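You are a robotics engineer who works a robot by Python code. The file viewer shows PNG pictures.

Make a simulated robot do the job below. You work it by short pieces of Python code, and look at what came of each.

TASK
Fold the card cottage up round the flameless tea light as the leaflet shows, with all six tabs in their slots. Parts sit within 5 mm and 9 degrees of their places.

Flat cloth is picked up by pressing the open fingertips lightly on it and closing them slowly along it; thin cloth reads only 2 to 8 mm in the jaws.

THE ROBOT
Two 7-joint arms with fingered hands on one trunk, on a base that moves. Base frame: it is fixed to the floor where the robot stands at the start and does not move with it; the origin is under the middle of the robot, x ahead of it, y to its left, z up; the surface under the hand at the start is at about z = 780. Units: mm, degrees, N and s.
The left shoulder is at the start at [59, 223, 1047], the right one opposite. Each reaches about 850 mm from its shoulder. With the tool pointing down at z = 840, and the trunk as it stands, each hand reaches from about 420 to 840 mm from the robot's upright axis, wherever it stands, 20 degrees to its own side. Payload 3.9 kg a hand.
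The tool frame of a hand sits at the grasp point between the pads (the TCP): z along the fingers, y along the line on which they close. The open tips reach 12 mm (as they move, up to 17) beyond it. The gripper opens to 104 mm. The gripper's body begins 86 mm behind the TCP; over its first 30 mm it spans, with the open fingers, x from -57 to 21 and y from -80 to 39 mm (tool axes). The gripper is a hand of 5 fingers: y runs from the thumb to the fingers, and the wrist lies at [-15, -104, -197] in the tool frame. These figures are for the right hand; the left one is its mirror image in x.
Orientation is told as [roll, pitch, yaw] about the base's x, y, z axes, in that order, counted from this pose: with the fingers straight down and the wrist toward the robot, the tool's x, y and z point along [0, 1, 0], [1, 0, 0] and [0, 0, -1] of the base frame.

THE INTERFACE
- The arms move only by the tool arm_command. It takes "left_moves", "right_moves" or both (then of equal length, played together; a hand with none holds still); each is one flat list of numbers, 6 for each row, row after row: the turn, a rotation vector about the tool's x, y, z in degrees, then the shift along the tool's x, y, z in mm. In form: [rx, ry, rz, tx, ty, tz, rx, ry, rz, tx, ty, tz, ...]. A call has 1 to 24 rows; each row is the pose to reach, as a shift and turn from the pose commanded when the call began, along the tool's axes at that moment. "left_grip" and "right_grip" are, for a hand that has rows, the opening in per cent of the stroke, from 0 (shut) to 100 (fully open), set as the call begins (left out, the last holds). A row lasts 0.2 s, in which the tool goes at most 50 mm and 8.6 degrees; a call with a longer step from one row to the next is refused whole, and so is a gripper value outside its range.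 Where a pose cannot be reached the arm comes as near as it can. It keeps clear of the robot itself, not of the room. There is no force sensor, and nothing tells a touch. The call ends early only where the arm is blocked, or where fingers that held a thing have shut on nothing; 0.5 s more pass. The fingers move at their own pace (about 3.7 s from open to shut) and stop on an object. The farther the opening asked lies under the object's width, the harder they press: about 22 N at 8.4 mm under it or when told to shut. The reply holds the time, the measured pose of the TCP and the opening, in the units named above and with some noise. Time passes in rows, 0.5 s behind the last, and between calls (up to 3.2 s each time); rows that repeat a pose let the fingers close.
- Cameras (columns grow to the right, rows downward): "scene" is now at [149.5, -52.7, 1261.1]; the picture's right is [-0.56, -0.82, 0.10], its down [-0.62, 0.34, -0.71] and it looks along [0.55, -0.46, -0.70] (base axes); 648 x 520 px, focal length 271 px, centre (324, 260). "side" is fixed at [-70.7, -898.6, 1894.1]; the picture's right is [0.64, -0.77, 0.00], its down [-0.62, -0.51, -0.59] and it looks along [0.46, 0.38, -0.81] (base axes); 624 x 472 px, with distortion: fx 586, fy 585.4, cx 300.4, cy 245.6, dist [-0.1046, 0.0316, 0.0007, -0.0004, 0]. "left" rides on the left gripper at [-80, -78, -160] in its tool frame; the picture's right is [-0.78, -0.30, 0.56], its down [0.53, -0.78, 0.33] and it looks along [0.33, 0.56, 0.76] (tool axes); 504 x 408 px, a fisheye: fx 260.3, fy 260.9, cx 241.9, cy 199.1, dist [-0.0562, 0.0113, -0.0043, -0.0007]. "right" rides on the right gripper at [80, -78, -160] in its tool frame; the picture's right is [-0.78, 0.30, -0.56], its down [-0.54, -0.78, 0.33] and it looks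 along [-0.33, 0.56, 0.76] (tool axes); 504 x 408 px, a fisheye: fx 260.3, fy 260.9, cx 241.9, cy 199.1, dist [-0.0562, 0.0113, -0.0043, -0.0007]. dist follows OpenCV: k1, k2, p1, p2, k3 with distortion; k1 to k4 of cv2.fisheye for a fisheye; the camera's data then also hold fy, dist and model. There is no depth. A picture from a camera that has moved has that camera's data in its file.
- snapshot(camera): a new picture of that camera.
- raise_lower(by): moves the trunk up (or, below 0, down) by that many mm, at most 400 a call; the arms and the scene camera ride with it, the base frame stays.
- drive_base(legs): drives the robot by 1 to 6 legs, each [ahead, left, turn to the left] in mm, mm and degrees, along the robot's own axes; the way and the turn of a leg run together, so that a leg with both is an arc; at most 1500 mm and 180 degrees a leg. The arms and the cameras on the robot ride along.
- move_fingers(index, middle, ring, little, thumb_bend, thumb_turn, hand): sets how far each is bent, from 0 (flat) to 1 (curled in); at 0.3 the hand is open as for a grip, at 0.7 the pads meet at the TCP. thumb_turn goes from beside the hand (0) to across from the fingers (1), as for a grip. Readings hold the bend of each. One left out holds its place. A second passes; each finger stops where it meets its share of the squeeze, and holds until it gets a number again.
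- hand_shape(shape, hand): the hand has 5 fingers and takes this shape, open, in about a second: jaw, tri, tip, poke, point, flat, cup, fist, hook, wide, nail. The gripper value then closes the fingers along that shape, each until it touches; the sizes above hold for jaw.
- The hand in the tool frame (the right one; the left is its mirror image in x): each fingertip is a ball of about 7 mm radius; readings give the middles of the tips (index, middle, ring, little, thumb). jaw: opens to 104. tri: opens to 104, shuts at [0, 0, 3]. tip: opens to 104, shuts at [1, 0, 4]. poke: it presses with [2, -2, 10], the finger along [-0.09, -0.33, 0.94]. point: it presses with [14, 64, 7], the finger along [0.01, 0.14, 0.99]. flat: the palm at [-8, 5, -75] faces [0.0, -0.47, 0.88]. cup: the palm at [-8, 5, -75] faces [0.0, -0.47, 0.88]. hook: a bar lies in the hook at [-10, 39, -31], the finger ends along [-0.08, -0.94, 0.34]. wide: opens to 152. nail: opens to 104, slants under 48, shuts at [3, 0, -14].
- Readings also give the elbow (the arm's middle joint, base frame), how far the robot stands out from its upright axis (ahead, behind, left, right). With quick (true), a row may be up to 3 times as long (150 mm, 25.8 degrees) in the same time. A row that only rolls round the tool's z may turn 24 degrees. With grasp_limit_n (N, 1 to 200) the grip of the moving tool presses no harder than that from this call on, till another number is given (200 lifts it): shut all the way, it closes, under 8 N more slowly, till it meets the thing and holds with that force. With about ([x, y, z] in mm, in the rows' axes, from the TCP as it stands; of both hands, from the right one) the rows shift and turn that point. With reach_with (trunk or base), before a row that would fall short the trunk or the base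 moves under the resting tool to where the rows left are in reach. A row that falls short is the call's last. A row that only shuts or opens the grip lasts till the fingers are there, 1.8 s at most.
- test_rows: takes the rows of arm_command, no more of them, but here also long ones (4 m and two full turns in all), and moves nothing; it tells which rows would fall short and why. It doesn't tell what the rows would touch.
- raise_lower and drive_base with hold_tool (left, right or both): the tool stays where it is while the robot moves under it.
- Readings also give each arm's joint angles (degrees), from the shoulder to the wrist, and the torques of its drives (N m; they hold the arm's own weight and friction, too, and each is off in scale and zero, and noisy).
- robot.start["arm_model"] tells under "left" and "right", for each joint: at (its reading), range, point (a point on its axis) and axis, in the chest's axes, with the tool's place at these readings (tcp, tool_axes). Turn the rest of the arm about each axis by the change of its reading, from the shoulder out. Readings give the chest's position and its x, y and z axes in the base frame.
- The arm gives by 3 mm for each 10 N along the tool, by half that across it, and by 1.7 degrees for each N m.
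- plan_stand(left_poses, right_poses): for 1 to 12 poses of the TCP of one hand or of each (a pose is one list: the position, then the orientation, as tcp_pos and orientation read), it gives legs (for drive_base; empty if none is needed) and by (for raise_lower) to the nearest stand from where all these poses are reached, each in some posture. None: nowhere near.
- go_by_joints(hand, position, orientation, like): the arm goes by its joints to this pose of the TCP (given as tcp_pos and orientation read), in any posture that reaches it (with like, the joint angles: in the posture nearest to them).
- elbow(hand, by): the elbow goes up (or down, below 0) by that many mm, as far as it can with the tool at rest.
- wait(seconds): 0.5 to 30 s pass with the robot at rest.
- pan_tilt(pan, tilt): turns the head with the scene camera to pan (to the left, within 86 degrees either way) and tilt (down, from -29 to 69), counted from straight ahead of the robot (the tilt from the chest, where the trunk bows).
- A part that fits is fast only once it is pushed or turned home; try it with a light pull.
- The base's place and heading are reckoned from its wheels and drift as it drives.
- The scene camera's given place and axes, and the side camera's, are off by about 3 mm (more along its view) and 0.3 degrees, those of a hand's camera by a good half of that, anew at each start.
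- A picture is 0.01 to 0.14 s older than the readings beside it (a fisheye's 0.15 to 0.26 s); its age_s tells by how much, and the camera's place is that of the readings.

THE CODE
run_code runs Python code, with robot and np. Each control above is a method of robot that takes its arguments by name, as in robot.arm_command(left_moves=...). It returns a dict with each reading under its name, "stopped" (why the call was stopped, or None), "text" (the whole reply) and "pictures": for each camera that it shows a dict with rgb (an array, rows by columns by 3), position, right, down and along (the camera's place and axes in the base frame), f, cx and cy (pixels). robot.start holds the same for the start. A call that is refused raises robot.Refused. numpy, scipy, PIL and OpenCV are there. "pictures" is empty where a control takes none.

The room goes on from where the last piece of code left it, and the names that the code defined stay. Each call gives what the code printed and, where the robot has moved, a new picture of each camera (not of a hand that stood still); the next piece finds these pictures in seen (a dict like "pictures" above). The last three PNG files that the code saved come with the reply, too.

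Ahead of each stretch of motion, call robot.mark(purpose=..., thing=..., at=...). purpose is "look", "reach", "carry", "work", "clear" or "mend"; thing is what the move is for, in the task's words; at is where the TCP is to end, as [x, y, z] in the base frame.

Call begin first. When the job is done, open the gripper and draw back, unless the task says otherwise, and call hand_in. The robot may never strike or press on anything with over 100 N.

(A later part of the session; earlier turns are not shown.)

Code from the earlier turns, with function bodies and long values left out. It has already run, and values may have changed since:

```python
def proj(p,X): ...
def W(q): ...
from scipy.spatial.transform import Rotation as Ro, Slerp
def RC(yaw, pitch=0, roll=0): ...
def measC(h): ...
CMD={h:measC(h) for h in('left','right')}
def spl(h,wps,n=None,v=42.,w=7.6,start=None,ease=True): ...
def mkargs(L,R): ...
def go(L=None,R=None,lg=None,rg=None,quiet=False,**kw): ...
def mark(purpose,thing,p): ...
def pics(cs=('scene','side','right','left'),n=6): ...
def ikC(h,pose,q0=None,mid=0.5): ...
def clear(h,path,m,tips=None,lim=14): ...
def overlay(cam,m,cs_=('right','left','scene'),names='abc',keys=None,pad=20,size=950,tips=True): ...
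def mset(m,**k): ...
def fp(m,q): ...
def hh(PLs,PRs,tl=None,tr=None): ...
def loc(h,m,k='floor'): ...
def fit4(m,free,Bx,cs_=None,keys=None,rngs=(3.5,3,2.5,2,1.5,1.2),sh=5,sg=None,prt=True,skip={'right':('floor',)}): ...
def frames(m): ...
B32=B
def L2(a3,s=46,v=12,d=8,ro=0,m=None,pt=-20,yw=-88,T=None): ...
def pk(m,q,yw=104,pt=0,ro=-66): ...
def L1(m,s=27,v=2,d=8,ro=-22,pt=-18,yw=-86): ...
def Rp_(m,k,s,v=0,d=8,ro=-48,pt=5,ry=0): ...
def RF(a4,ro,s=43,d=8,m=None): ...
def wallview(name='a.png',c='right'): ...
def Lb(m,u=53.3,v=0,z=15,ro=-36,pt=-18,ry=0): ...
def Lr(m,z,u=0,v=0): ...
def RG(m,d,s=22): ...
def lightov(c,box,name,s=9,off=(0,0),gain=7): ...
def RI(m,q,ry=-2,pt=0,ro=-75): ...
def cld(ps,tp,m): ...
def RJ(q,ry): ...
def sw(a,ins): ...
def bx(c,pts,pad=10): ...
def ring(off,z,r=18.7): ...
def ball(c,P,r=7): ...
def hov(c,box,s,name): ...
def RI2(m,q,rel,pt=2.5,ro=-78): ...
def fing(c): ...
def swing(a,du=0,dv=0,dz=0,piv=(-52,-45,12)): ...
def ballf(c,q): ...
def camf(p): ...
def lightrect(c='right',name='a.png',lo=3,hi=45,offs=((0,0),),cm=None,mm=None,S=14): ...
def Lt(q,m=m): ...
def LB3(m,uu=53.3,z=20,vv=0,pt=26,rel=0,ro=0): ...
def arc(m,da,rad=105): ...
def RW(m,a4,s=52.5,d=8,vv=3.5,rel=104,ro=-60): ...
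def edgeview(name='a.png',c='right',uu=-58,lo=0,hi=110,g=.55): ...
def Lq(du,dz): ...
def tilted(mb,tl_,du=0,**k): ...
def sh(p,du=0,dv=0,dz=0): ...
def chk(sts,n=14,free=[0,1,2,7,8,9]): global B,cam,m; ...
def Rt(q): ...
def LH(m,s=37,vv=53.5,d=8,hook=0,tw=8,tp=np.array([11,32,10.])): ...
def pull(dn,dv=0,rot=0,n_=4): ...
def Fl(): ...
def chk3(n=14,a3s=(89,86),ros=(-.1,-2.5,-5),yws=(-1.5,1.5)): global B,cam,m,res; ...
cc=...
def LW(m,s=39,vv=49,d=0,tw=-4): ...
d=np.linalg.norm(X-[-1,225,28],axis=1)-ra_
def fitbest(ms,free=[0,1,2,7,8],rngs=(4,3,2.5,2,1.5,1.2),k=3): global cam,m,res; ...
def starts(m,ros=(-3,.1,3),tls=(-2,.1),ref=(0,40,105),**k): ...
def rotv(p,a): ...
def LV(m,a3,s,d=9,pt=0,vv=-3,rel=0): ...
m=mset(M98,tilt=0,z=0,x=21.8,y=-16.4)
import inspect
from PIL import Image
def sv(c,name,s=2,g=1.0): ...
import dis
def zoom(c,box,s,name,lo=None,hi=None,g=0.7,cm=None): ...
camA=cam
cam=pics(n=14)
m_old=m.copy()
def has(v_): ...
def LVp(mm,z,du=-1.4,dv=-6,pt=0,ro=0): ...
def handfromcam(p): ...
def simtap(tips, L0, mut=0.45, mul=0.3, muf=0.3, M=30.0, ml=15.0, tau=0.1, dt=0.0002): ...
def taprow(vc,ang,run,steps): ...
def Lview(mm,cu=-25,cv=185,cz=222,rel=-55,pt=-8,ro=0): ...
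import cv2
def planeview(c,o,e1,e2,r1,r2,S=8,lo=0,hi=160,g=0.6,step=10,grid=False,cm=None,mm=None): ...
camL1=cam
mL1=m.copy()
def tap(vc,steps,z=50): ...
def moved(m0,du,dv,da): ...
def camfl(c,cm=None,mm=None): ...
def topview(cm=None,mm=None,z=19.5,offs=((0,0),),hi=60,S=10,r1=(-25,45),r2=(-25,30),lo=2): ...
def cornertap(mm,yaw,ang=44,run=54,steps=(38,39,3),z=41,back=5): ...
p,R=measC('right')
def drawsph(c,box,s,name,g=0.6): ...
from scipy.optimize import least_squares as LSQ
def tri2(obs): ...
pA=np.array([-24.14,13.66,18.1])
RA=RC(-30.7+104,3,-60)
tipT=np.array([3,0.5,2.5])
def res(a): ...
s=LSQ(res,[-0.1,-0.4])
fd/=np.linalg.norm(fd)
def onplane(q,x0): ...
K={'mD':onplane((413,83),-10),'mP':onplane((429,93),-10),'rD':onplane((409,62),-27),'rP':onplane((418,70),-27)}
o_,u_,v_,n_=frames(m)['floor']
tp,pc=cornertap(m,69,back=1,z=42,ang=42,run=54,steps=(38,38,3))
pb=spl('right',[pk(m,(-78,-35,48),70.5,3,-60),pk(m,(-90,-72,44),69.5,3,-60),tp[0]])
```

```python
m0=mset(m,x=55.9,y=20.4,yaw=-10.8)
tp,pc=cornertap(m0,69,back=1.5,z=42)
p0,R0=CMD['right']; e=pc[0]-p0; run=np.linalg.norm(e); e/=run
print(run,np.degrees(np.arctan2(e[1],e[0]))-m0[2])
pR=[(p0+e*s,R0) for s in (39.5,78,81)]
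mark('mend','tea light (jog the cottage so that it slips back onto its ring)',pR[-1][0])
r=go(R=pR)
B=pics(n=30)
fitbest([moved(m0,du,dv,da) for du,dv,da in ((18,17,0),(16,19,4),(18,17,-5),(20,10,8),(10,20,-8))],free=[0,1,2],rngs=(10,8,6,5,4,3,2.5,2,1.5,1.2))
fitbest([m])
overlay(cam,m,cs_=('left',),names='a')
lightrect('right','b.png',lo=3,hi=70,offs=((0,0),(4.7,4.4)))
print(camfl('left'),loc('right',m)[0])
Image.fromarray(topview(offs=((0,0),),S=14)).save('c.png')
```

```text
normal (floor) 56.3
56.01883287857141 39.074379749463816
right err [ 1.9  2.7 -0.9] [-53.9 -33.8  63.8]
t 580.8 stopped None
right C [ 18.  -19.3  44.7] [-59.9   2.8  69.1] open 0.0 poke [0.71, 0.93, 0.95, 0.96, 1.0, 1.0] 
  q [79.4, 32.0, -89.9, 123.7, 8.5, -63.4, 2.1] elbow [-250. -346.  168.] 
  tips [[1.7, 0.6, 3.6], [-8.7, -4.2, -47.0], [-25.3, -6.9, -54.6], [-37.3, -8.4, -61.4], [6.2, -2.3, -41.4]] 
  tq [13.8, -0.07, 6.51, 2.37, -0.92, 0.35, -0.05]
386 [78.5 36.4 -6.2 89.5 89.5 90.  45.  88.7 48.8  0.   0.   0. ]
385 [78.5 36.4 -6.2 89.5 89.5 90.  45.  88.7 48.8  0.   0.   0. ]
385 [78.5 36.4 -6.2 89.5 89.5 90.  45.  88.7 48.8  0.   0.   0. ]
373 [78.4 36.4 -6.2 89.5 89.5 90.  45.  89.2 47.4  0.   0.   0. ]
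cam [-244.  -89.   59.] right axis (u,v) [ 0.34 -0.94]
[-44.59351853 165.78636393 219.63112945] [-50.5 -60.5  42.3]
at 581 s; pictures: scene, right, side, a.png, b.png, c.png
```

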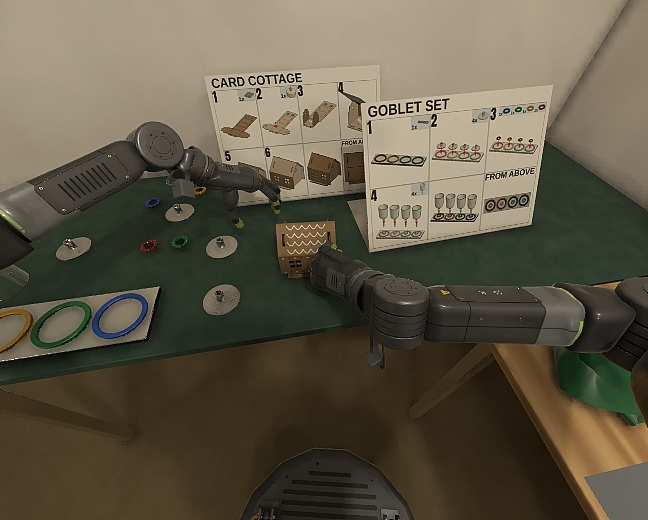

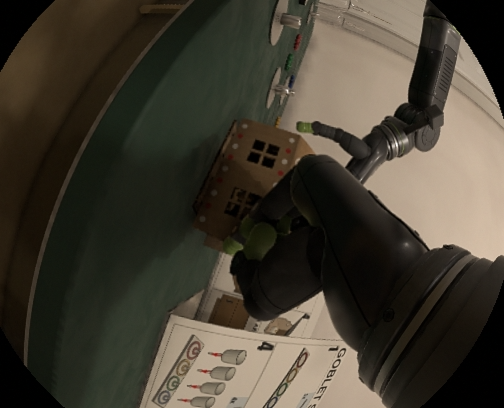

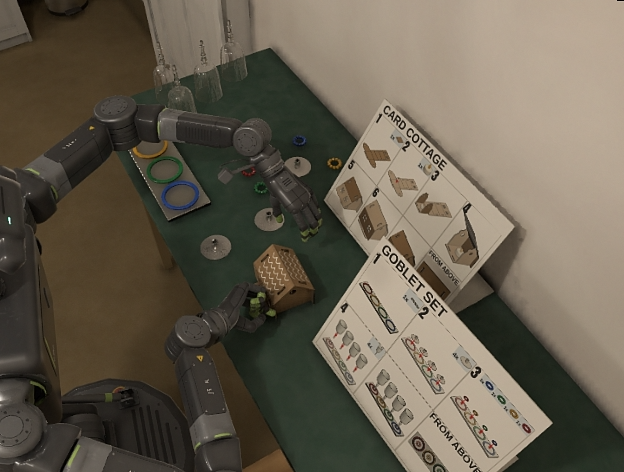

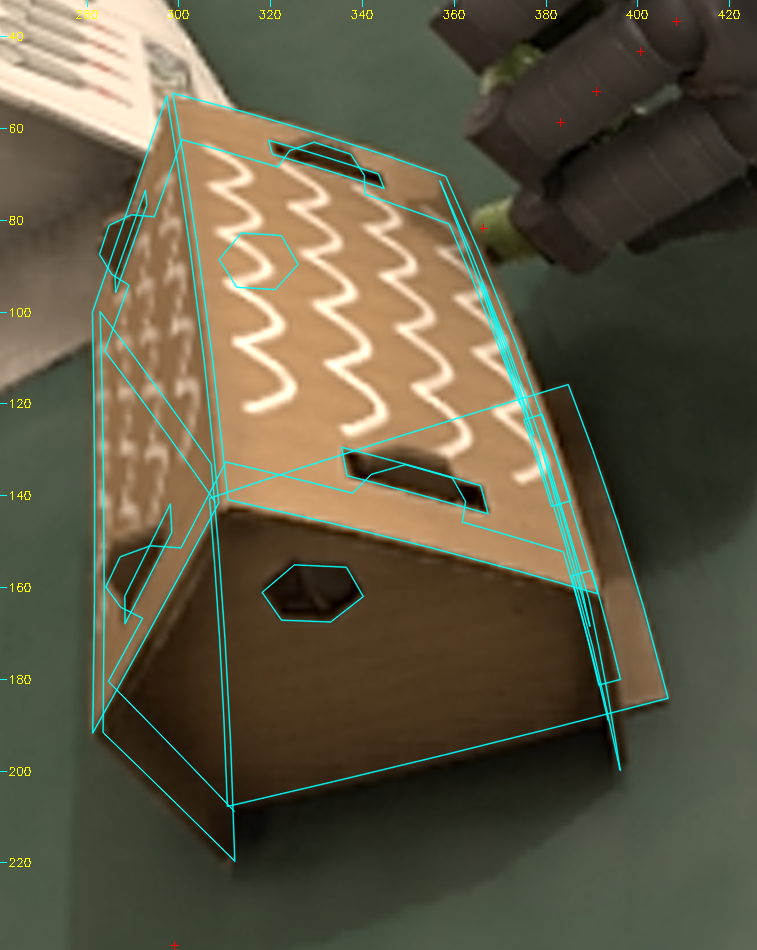

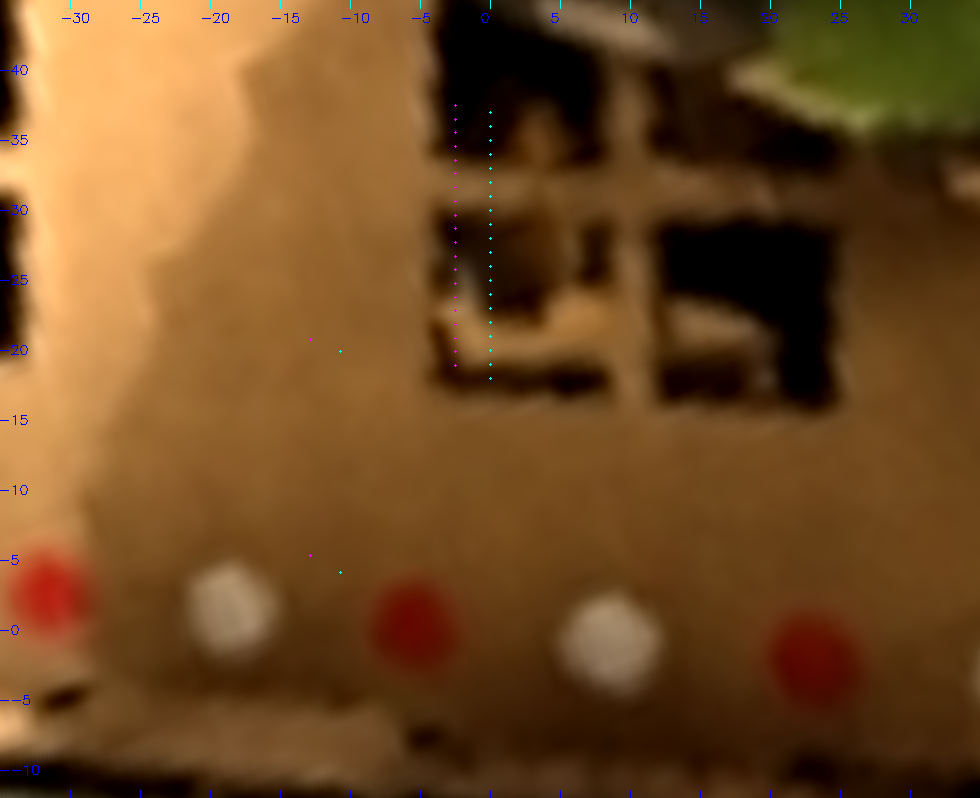

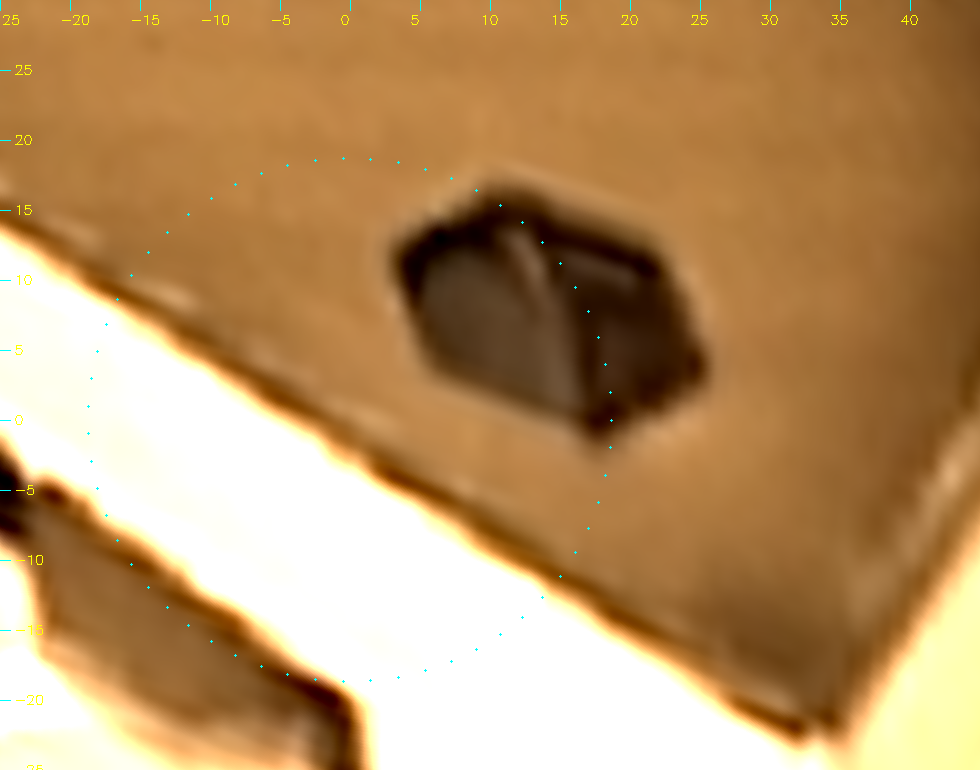

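```python
camL3=cam; mL3=m.copy()
a=planeview('left',(0,58,0),(1,0,0),(0,0,1),(-65,-25),(-8,75),S=10,hi=90,step=5,cm=camL1,mm=mL1)
b=planeview('left',(0,58,0),(1,0,0),(0,0,1),(-65,-25),(-8,75),S=10,hi=90,step=5)
Image.fromarray(np.hstack([a,b])).save('a.png')
a=planeview('right',(-45,0,0),(0,-1,0),(0,0,1),(-65,65),(-8,18),S=9,hi=100,step=5,cm=camL1,mm=mL1)
b=planeview('right',(-45,0,0),(0,-1,0),(0,0,1),(-65,65),(-8,18),S=9,hi=80,step=5)
Image.fromarray(np.vstack([a,b])).save('b.png')
zoom('scene',(215,140,370,210),7,'c.png',lo=0,hi=255,g=0.9)
```

```text
at 581 s; pictures: a.png, b.png, c.png
```

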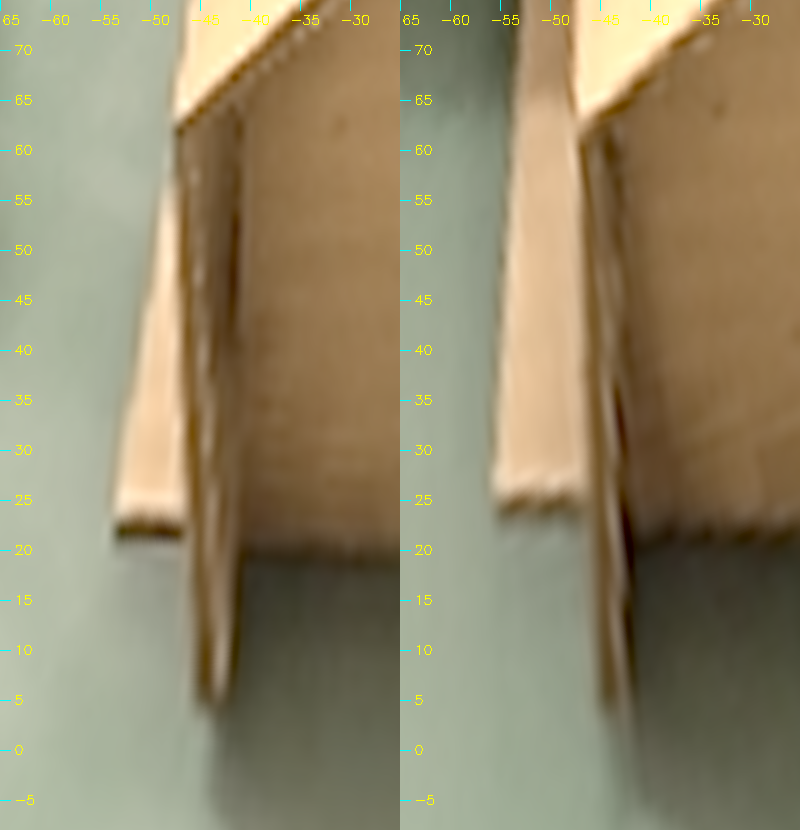

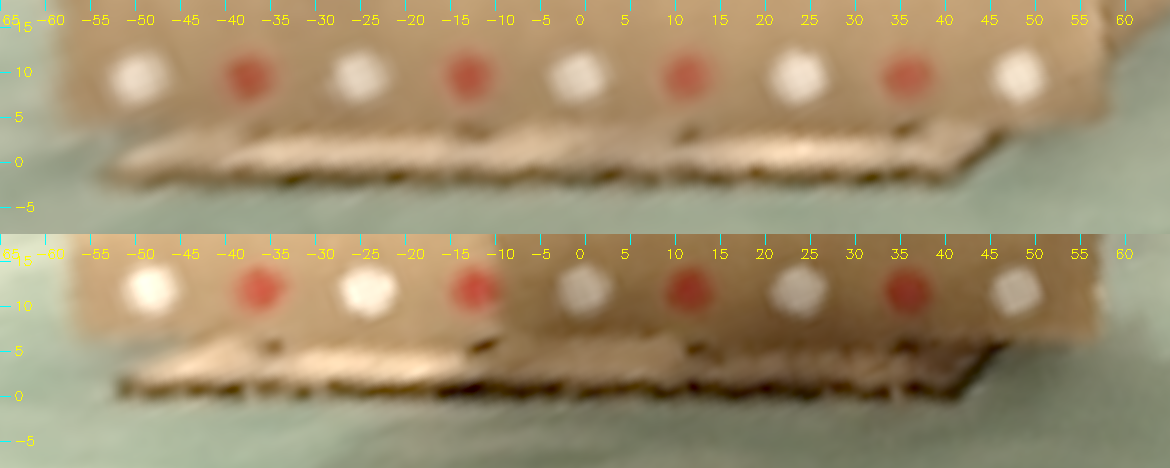

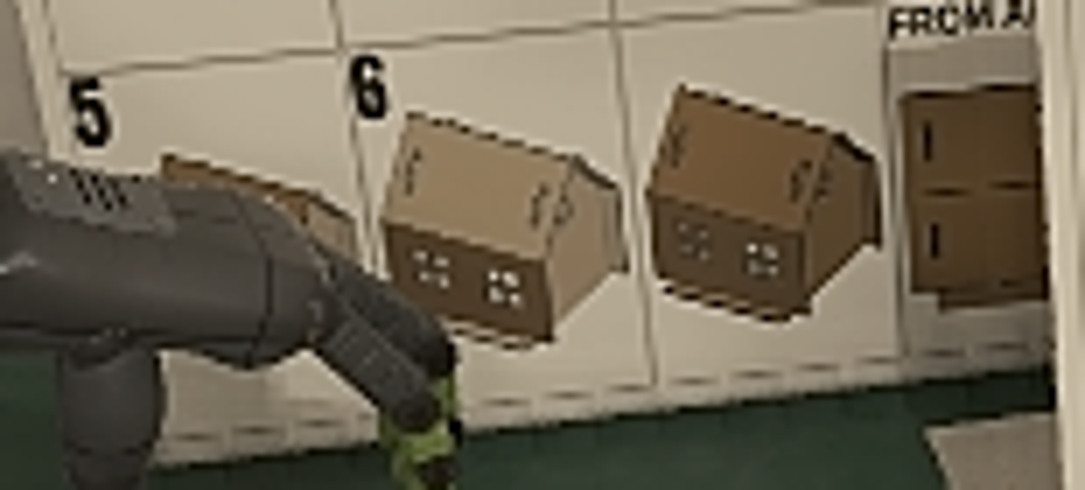

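```python
zoom('left',(168,0,255,70),11,'a.png',cm=B32,g=0.8)
ims=[]
for nm,c in [('A1','left'),('Bup','left'),('Bup','right'),('ch','left'),('cc','right'),('B6','right')]:
    ims.append(np.array(globals()[nm][c]['rgb']).astype(np.uint8))
Image.fromarray(np.vstack([np.hstack(ims[:3]),np.hstack(ims[3:])])).save('b.png')
```

```text
at 581 s; pictures: a.png, b.png
```

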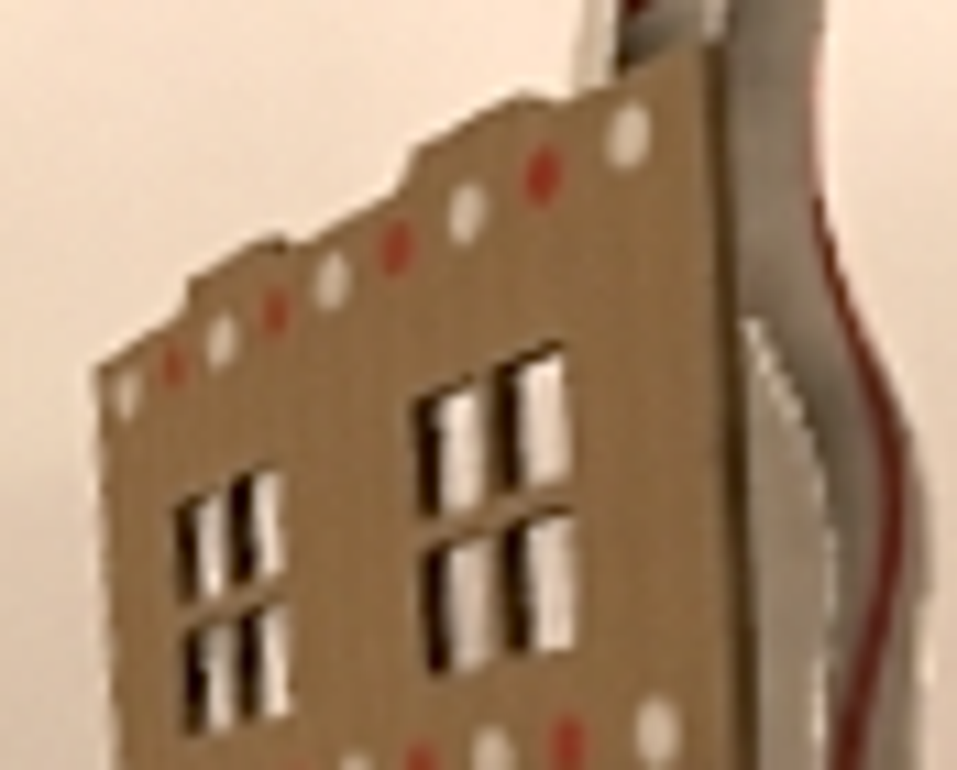

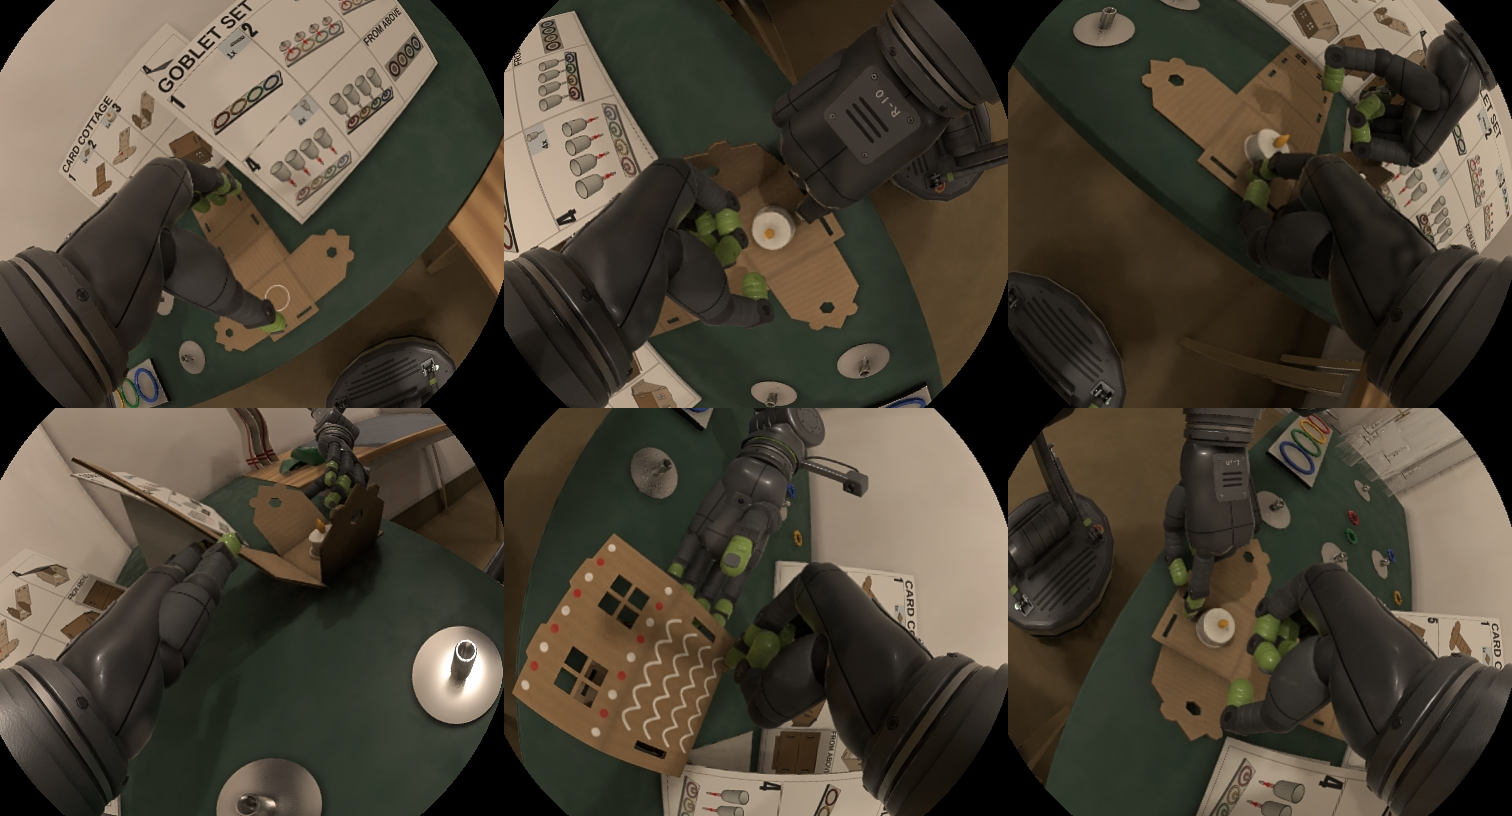

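```python
pc_=cc['right']; img=np.array(pc_.get('rgbf',pc_['rgb']),float)
bot=[(611,548),(600,562),(589,577),(577,593),(566,610),(555,628),(544,646),(534,665),(524,684)]
top=[(672,591),(663,606),None,(645,640),(635,658),(625,676),(614,695),(604,713),(594,732)]
def cen(q):
    x,y=q[0]-504,q[1]-408; w=img[y-7:y+8,x-7:x+8]; bg=np.median(np.r_[w[0],w[-1],w[:,0],w[:,-1]],axis=0)
    d=img[y,x]-bg; a=np.clip((w-bg)@d/(d@d),0,1); yy,xx=np.mgrid[-7:8,-7:8]; a=a*(a>0.3)*(np.hypot(xx,yy)<6.3)
    return x+(a*xx).sum()/a.sum(),y+(a*yy).sum()/a.sum()
obs=[(0,48-12*i,cen(q)) for i,q in enumerate(bot)]+[(1,48-12*i,cen(q)) for i,q in enumerate(top) if q]
def X3(a,s,vv):
    Rm=Ro.from_rotvec(a[3:6]).as_matrix(); return a[:3]+np.multiply.outer(s,Rm[:,0])+np.multiply.outer(vv,Rm[:,1])
f=lambda a:(proj(pc_,W(X3(a,np.array([o__[0] for o__ in obs])*a[6],np.array([o__[1] for o__ in obs],float))))[:,:2]-np.array([o__[2] for o__ in obs])).ravel()
s=LSQ(f,[-110,20,70,0,0,0,45]); print(s.x.round(2),np.abs(s.fun).max())
S=9; vv,ss=np.meshgrid(np.arange(62,-62,-1/S),np.arange(60,-14,-1/S))
q=proj(pc_,W(X3(s.x,ss.ravel(),vv.ravel()))).reshape(vv.shape+(-1,)).astype(np.float32)
im=np.ascontiguousarray(np.clip(cv2.remap(img.astype(np.float32),q[...,0],q[...,1],cv2.INTER_CUBIC)*1.7,0,255).astype(np.uint8))
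ch_=im[...,0].astype(float)-im[...,1]
for v0 in (24,-24,0,45,-45):
    col=ch_[:,int((62-v0-3)*S):int((62-v0+3)*S)].mean(1); sl=ss[:,0]; k_=(sl<-3.6)
    half=(col[k_][0]+col[k_][-1])/2; print(v0,round(sl[k_][np.argmax(col[k_]<half)],2))
for y in range(-10,60,5):
    Y_=int((60-y)*S); cv2.line(im,(0,Y_),(12,Y_),(0,255,255),1); cv2.putText(im,str(y),(14,Y_+4),0,0.45,(255,255,0),1)
Image.fromarray(im).save('a.png')
Image.fromarray(planeview('right',(-44.5,0,0),(0,-1,0),(0,0,1),(0,65),(-8,18),S=18,hi=110,step=2,cm=camA,mm=m_old)).save('b.png'); print(camfl('right',camA,m_old))
```

```text
[-75.15  35.52  87.52  -0.07  -0.35  -0.44  46.71] 2.6199190755411337
24 -8.67
-24 -8.67
0 -5.67
45 -5.67
-45 -5.22
[-208.98889752 -112.80618382   32.44842413]
at 581 s; pictures: a.png, b.png
```

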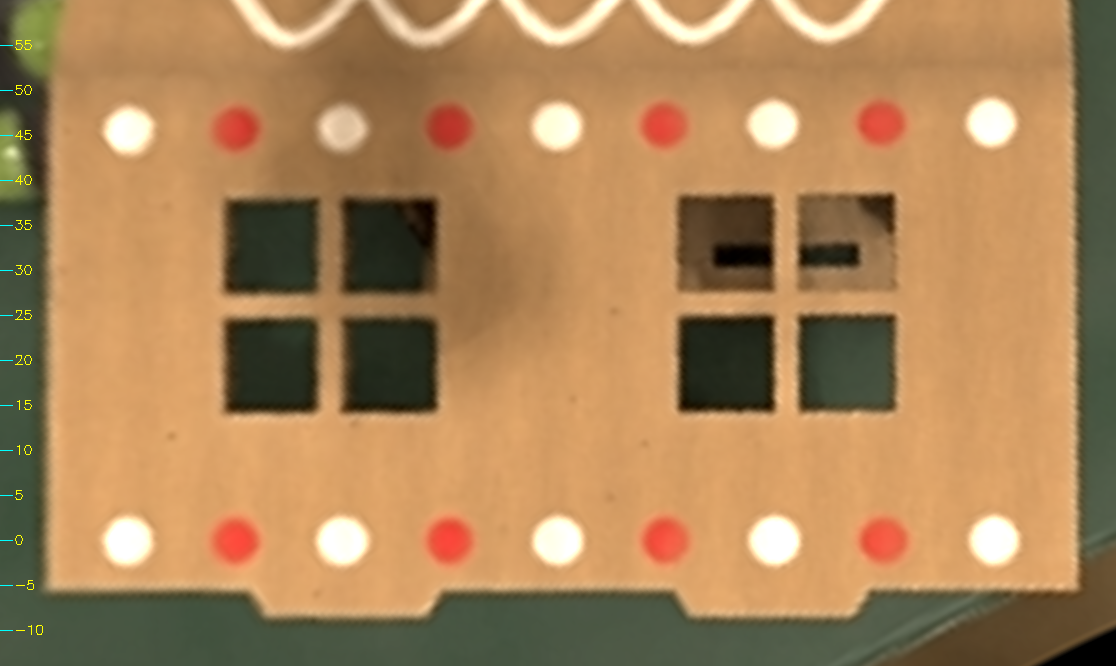

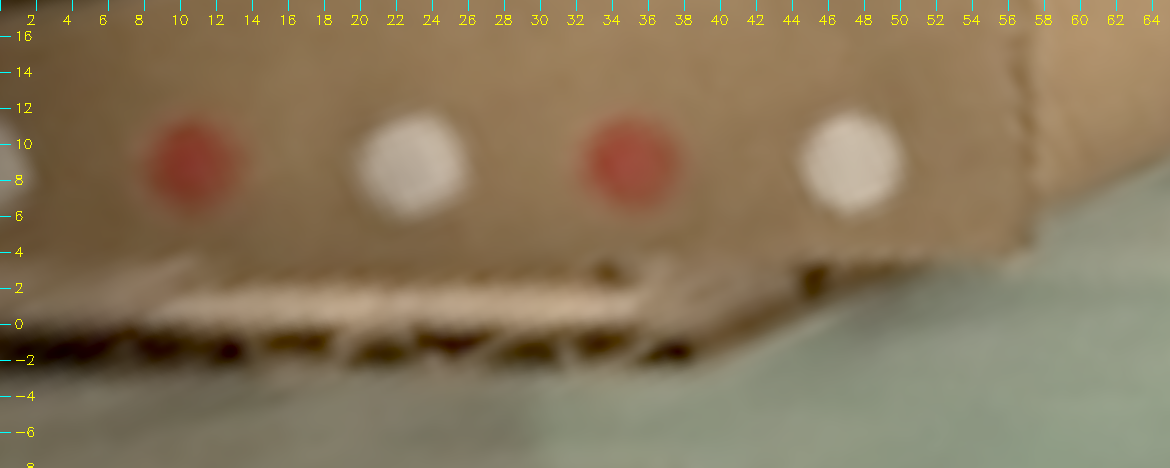

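```python
m=mset(m,x=78.4,y=36.4,yaw=-6.2,a3=88.7,a4=48.8)
mF=mset(m,x=6,y=6,yaw=-5)
PR=pk(mF,(-112,22,48),mF[2]+101,3,-60)
s=ikC('right',PR); print(PR[0].round(0),s[0].round(0),round(s[1],1),np.round(s[2][3]))
for p_ in (LVp(m,74.8,du=-2),LVp(mF,74.8,du=-2)):
    s=ikC('left',p_); print(p_[0].round(0),s[0].round(0),round(s[1],1),np.round(s[2][3]))
pL=spl('left',[(np.array(fp(m,(40,60,122))),RC(m[2]-36,-4,0)),(np.array(fp(m,(2,8,120))),RC(m[2]-6,0,0)),LVp(m,92,du=-2)])
pR=spl('right',[pk(m,(-80,-66,44),73,3,-60),PR],n=6); pR=pR+[pR[-1]]*(len(pL)-len(pR))
print(len(pL)); clear('left',pL,m,lim=30); clear('right',pR,m,lim=30); hh(pL,pR)
print(robot.test_rows(**mkargs(pL+[LVp(m,74.8,du=-2),LVp(mF,74.8,du=-2)],pR))['text'][:200])
o_,u_,v_,n_=frames(mF)['floor']; d=PR[0]+PR[1]@np.array([80,-78,-160])-o_; print(d@u_,d@v_,d@n_)
```

```text
[-106.   36.   50.] [ 108.   44. -125.  125.  -37.   10.  -34.] 0.0 [-283. -396.  290.]
[76. 31. 76.] [ 31.  -9. -36. 112. 131.  93. -65.] 0.0 [-262.  215.  -28.]
[ 3.  0. 76.] [ 22. -17. -44. 115. 117.  95. -65.] 0.0 [-326.  180.  -33.]
23
left {'gl': (-7.9, 'lT', 22), 'gr': (-5.4, 't1.0', 22), 'back': (29.4, 'mT', 22), 'r1': (-6.7, 'rT', 20), 'r2': (-8.2, 't1.0', 22), 'front': (4.4, 'lm', 22)}
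right {'floor': (28.2, 'iD', 1), 'gr': (7.9, 'iD', 0), 'r2': (11.7, 'rP', 0), 'front': (2.4, 'iT', 0), 'table': (5.4, 'iP', 3)}
hands (38.0, 'wrist', 'palm', 22)
Traceback (most recent call last):
  File "code339", line 11, in <module>
    print(robot.test_rows(**mkargs(pL+[LVp(m,74.8,du=-2),LVp(mF,74.8,du=-2)],pR))['text'][:200])
          ~~~~~~~~~~~~~~~^^^^^^^^^^^^^^^^^^^^^^^^^^^^^^^^^^^^^^^^^^^^^^^^^^^^^^^^
Refused: moves must be a list of 6 to 144 entries
at 581 s; pictures: none, as the robot has not moved
```

```python
R0=np.array([[0,1,0],[1,0,0],[0,0,-1.]]).T
def gl(fn,seen_):
    out=set()
    def walk(co):
        for i in dis.get_instructions(co):
            if i.opname in('LOAD_GLOBAL','LOAD_NAME'): out.add(i.argval)
        for c in co.co_consts:
            if hasattr(c,'co_code'): walk(c)
    walk(fn.__code__)
    for n__ in out:
        x=globals().get(n__)
        if n__ in seen_ or x is None or inspect.ismodule(x): continue
        seen_[n__]=fn.__name__
        if inspect.isfunction(x) and x.__globals__ is globals(): gl(x,seen_)
sn={}
for fn in (RC,go,spl,clear,hh,ikC,measC,mark,pk,fp,fit4,loc,overlay,pics,lightrect,mkargs): gl(fn,sn)
for n__,w_ in sn.items():
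    x=globals()[n__]
    if not callable(x): print(n__,'<-',w_,type(x).__name__,getattr(x,'shape',''),str(x)[:70].replace('\n',' '))
print([n__ for n__ in sn if callable(globals()[n__])])
for h in ('left','right'):
    print(h,np.degrees(Ro.from_matrix(CMD[h][1].T@measC(h)[1]).as_rotvec()).round(2),(measC(h)[0]-CMD[h][0]).round(1))
print(np.abs(RC(69,3,-60)-CMD['right'][1]).max())
```

```text
R0 <- RC ndarray (3, 3) [[ 0.  1.  0.]  [ 1.  0.  0.]  [ 0.  0. -1.]]
CA <- show float  -20.03
LAST <- upd dict  {'stopped': None, 'time': 580.8, 'left_tcp_pos': [550.9, -365.7, 851.5
C0 <- Cq ndarray (3,) [ 356.3 -438.6  780. ]
CMD <- rows dict  {'left': (array([159.77604249, 134.33274438,  75.41261088]), array([[ 
robot <- go Robot <function Robot.__getattr__.<locals>.call at 0x7f9c3ab7fce0> <__main__.Robot object at 0x7f9c4b9bc980>
MCP <- spheres ndarray (4, 3) [[ 15.  18. -68.]  [ -5.  21. -67.]  [-25.  15. -69.]  [-45.  10. -71.
LO <- clear tuple  (18.5, 7)
TK <- frames float  2.0
XH <- frames list  [44.2, 104.6, 168.0, 231.4, 291.8]
POLY <- pdist dict  {'floor': [array([[-57. , -45. ],        [ 44.2, -45. ],        [ 44.2
AM <- fk dict  {'left': {'at': [96.83, 0.16, -60.12, 94.19, 47.33, -115.18, 73.02], '
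PK <- pk ndarray (3,) [2.  0.3 2.5]
SGT <- fit4 dict  {'scene': (1.2, 0.2), 'side': (2, 0.25), 'left': (1.0, 0.2), 'right': 
SC <- fit4 list  [373.1555229941395]
CC <- pics dict  {'scene': array([-0.97930443, -0.83888133,  7.22658489, -0.09683616,  
m <- lightrect ndarray (12,) [78.4 36.4 -6.2 89.5 89.5 90.  45.  88.7 48.8  0.   0.   0. ]
t <- lightrect float  1.0
cam <- lightrect dict  {'scene': {'position': array([  77.39136462, -267.07293372, 1247.58088
['Ro', 'show', 'ori2R', 'Rz', 'R2ori', 'upd', 'Cq', 'mkargs', 'rows', 'measC', 'Slerp', 'PchipInterpolator', 'spheres', 'seg', 'frames', '_f3', '_f2', '_frames', 'pdist', 'quad', 'chest', 'fk', 'ik', 'least_squares', 'W', 'RC', 'at', 'fp', 'visible', 'esamp2', 'proj', 'handsph', 'map_coordinates', 'corr', 'gaussian_filter', 'gaussian_filter1d', 'tipsC', 'cropg', 'avg']
left [-0.    0.17  0.24] [-1.9  0.8 -3.9]
right [-0.21  0.09  0.11] [ 1.9  2.7 -0.9]
1.1102230246251565e-16
at 581 s; pictures: none, as the robot has not moved
```

```python
t=np.linspace(0,2*np.pi,60); LO=(-1.5,-2)
B=pics(n=20)
fitbest([m],free=[0,1,2])
mF=mset(m,x=6,y=6,yaw=-5)
PR=pk(mF,(-112,22,48),mF[2]+101,3,-60)
s=ikC('right',PR); print(PR[0].round(0),s[0].round(0),round(s[1],1),np.round(s[2][3]))
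for p_ in (LVp(m,74.8,du=-2),LVp(mF,74.8,du=-2)):
    s=ikC('left',p_); print(p_[0].round(0),s[0].round(0),round(s[1],1),np.round(s[2][3]))
pL=spl('left',[(np.array(fp(m,(45,70,122))),RC(m[2]-42,-4,0)),(np.array(fp(m,(4,12,124))),RC(m[2]-10,0,0)),LVp(m,92,du=-2)])
pR=spl('right',[pk(m,(-80,-66,44),73,3,-60),PR],n=7); pR=pR+[pR[-1]]*(len(pL)-len(pR))
print(len(pL)); clear('left',pL,m,lim=30); clear('right',pR,m,lim=30); hh(pL,pR)
print(robot.test_rows(**mkargs(pL+[LVp(m,74.8,du=-2),LVp(mF,74.8,du=-2)],pR))['text'][:200])
o_,u_,v_,n_=frames(mF)['floor']; d_=PR[0]+PR[1]@np.array([80,-78,-160])-o_; print(d_@u_,d_@v_,d_@n_)
```

```text
369 [79.6 36.8 -6.2 89.5 89.5 90.  45.  88.7 48.8  0.   0.   0. ]
[-105.   37.   52.] [ 79.  40. -95. 142.  11. -49.  -9.] 0.0 [-280. -377.  174.]
[77. 31. 76.] [ 98.  26. -86. 102.  52. -88.  81.] 0.0 [-55. 361. 256.]
[ 3.  0. 76.] [100.  20. -89. 110.  54. -96.  95.] 0.0 [-50. 326. 265.]
12
left {'gl': (17.9, 'lT', 11), 'gr': (27.1, 'iT', 11), 'back': (19.9, 'mT', 11), 'r1': (8.5, 'iT', 11), 'r2': (9.9, 't1.0', 11), 'front': (18.6, 't1.0', 11)}
right {'gr': (21.7, 'iD', 0), 'r2': (22.3, 'rP', 0), 'front': (17.0, 'iT', 0)}
hands (125.2, 't0.8', 'lP', 11)
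every row is in reach
left fingertips at the last pose, as now bent (base frame): [[394.0, -462.0, 849.0], [402.0, -447.0, 849.0], [409.0, -433.0, 854.0], [416.0, -420.0, 867.0], [320.0, -421.0, 850.0
-273.64393943037146 -88.3461767565028 65.77914847941379
at 581 s; pictures: scene, side
```

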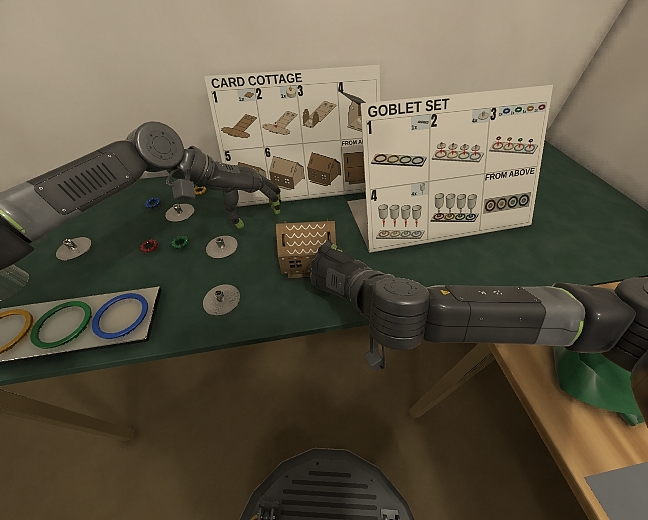

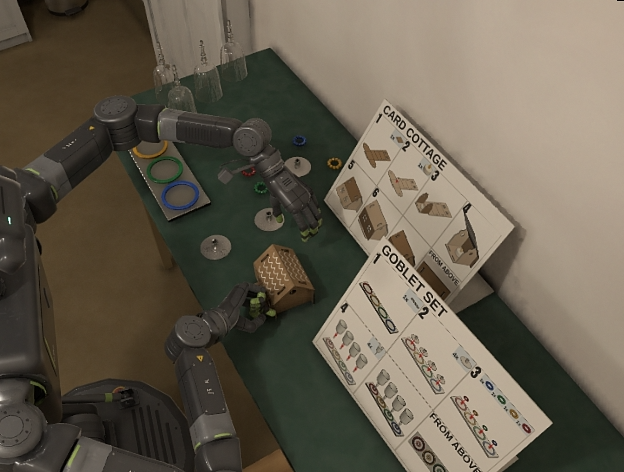

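```python
mark('reach','card cottage roof',pL[-1][0])
r=go(L=pL,R=pR)
B=pics(n=24)
fitbest([m,moved(m,-2,0,0)],free=[0,1,2])
overlay(cam,m,cs_=('left','right'),names='ab')
lightrect('right','c.png',lo=3,hi=70,offs=((0,0),))
print(loc('left',m))
```

```text
left err [-0.1  0.1 -2.4] [ 0.2 -0.2 -0.5]
right err [ 1.   0.4 -1.7] [ 0.  -0.2 -0.2]
t 584.3 stopped None
left C [76.8 31.1 90.6] [ 0.2 -0.2 -6.7] open 71.8 jaw [0.43, 0.43, 0.43, 0.43, 0.42, 0.99] 
  q [111.7, 25.6, -101.0, 101.7, 61.7, -78.2, 87.1] elbow [-61. 357. 324.] 
  tips [[-6.3, 41.5, 3.6], [10.7, 43.8, 3.8], [27.5, 43.5, 0.5], [41.7, 44.3, -13.2], [0.3, -43.2, 2.5]] 
  tq [16.23, 0.56, 7.14, 0.16, -0.67, 0.23, 0.09]
right C [-103.8   37.8   50.3] [-60.2   3.   95.8] open 0.0 poke [0.71, 0.93, 0.95, 0.96, 1.0, 1.0] 
  q [80.7, 40.0, -97.0, 141.3, 9.8, -49.2, -7.2] elbow [-276. -380.  179.] 
  tips [[1.7, 0.6, 3.6], [-8.7, -4.2, -47.0], [-25.3, -6.9, -54.6], [-37.3, -8.4, -61.4], [6.2, -2.3, -41.4]] 
  tq [10.74, -0.24, 5.22, 2.78, -0.82, 0.29, 0.06]
426 [79.1 38.2 -6.1 89.5 89.5 90.  45.  88.7 48.8  0.   0.   0. ]
426 [79.  38.2 -6.1 89.5 89.5 90.  45.  88.7 48.8  0.   0.   0. ]
cam [-341. -132.   65.] right axis (u,v) [ 0.36 -0.93]
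[[ 40.  -14.   86.1]
 [ 42.4   3.   86. ]
 [ 42.3  19.8  89.3]
 [ 43.2  33.9 103.1]
 [-44.7  -6.6  87. ]]
at 584 s; pictures: scene, right, left, side, a.png, b.png, c.png
```

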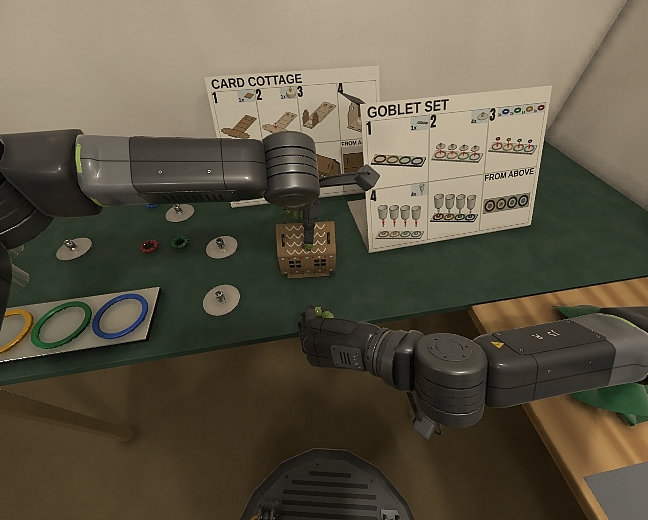

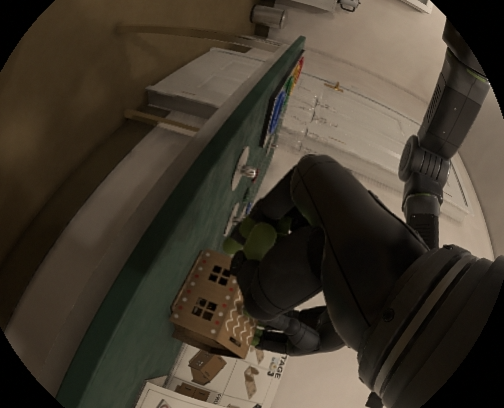

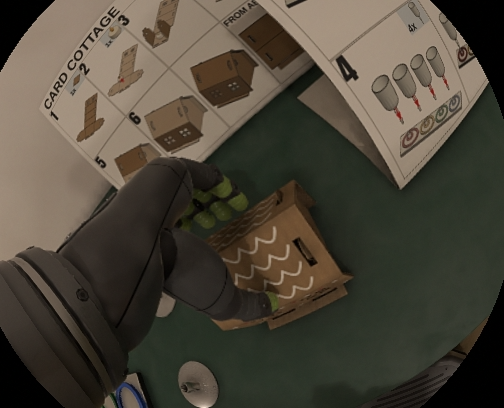

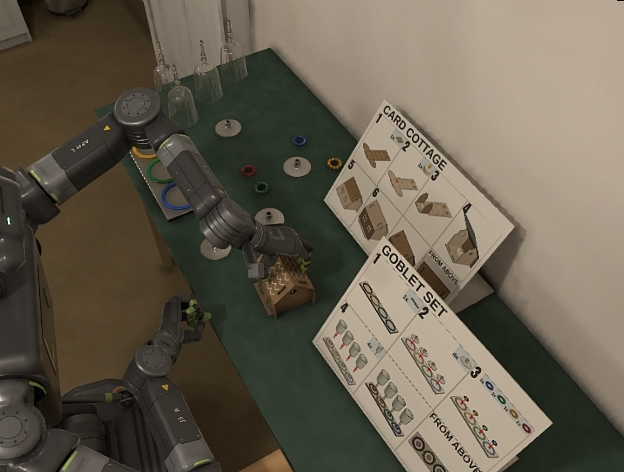

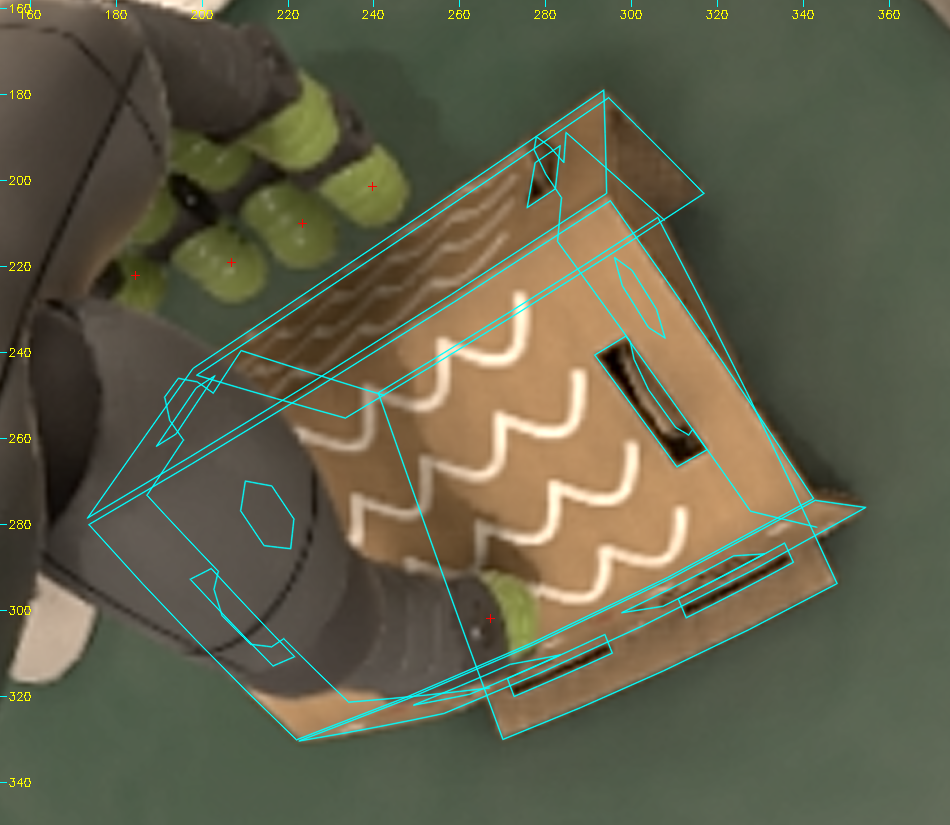

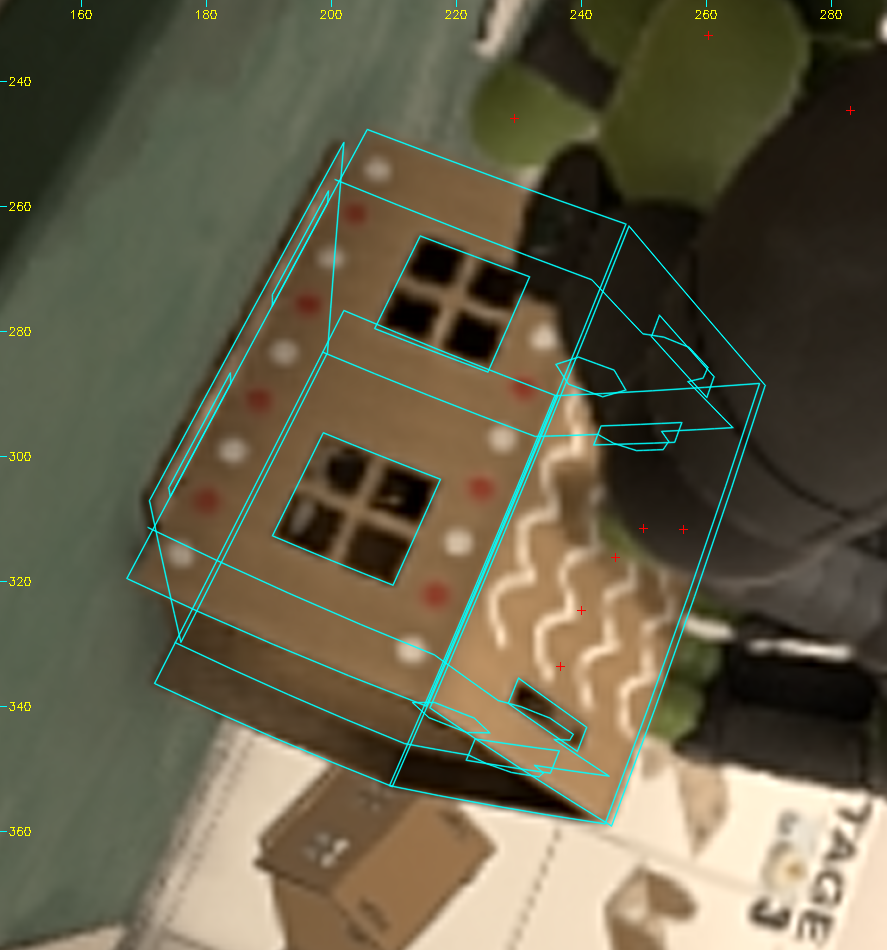

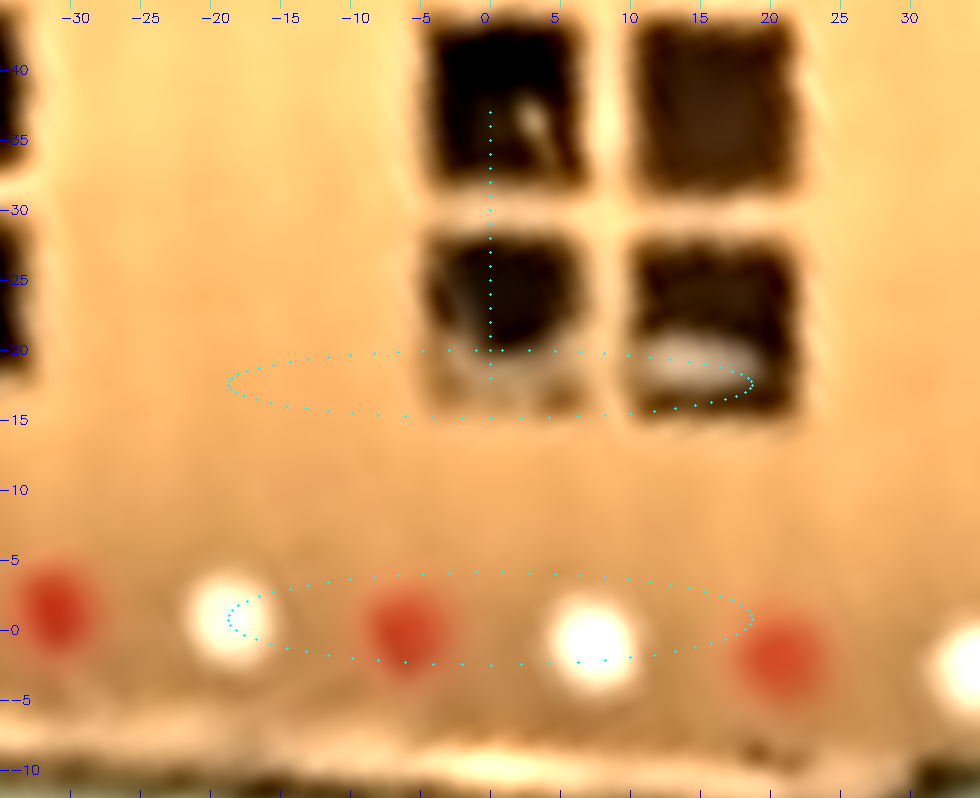

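```python
mF=mset(m,x=5,y=4,yaw=-4)
path=[LVp(m,z_,du=-1.6) for z_ in (85,79,76.2)]
for s_ in np.linspace(0,1,9)[1:]:
    w_=s_*s_*(3-2*s_); path.append(LVp(m+(mF-m)*w_,76.0-0.9*w_,du=-1.6))
mark('carry','card cottage (back to its place)',path[-1][0])
r=go(L=path)
B=pics(n=30)
fitbest([mset(mF,x=mF[0]+dx,y=mF[1]+dy,yaw=mF[2]+da) for dx,dy,da in ((0,0,0),(3,2,0),(3,2,-4),(3,2,4))],free=[0,1,2],rngs=(7,5,4,3,2.5,2,1.5,1.2))
fitbest([m])
overlay(cam,m,cs_=('left','right'),names='ab')
lightrect('right','c.png',lo=3,hi=70,offs=((0,0),))
```

```text
left err [1.  1.1 0.9] [ 0.1 -0.9  0.1]
t 587.0 stopped None
left C [ 4.  -0.8 77. ] [ 0.2 -0.9 -3.9] open 71.3 jaw [0.43, 0.43, 0.43, 0.43, 0.43, 0.99] 
  q [112.2, 18.3, -101.4, 110.1, 61.0, -86.9, 103.5] elbow [-57. 314. 329.] 
  tips [[-6.3, 41.5, 3.6], [10.7, 43.8, 3.8], [27.5, 43.5, 0.5], [41.7, 44.3, -13.2], [-0.3, -43.7, 3.7]] 
  tq [11.23, -1.44, 5.44, 1.2, 0.56, 0.68, 0.06]
369 [ 5.1  4.1 -3.  89.5 89.5 90.  45.  88.7 48.8  0.   0.   0. ]
369 [ 5.1  4.1 -3.  89.5 89.5 90.  45.  88.7 48.8  0.   0.   0. ]
369 [ 5.1  4.  -3.  89.5 89.5 90.  45.  88.7 48.8  0.   0.   0. ]
371 [ 5.4  4.2 -3.  89.5 89.5 90.  45.  88.2 49.   0.   0.   0. ]
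cam [-276.  -75.   65.] right axis (u,v) [ 0.26 -0.97]
at 587 s; pictures: scene, left, side, a.png, b.png, c.png
```

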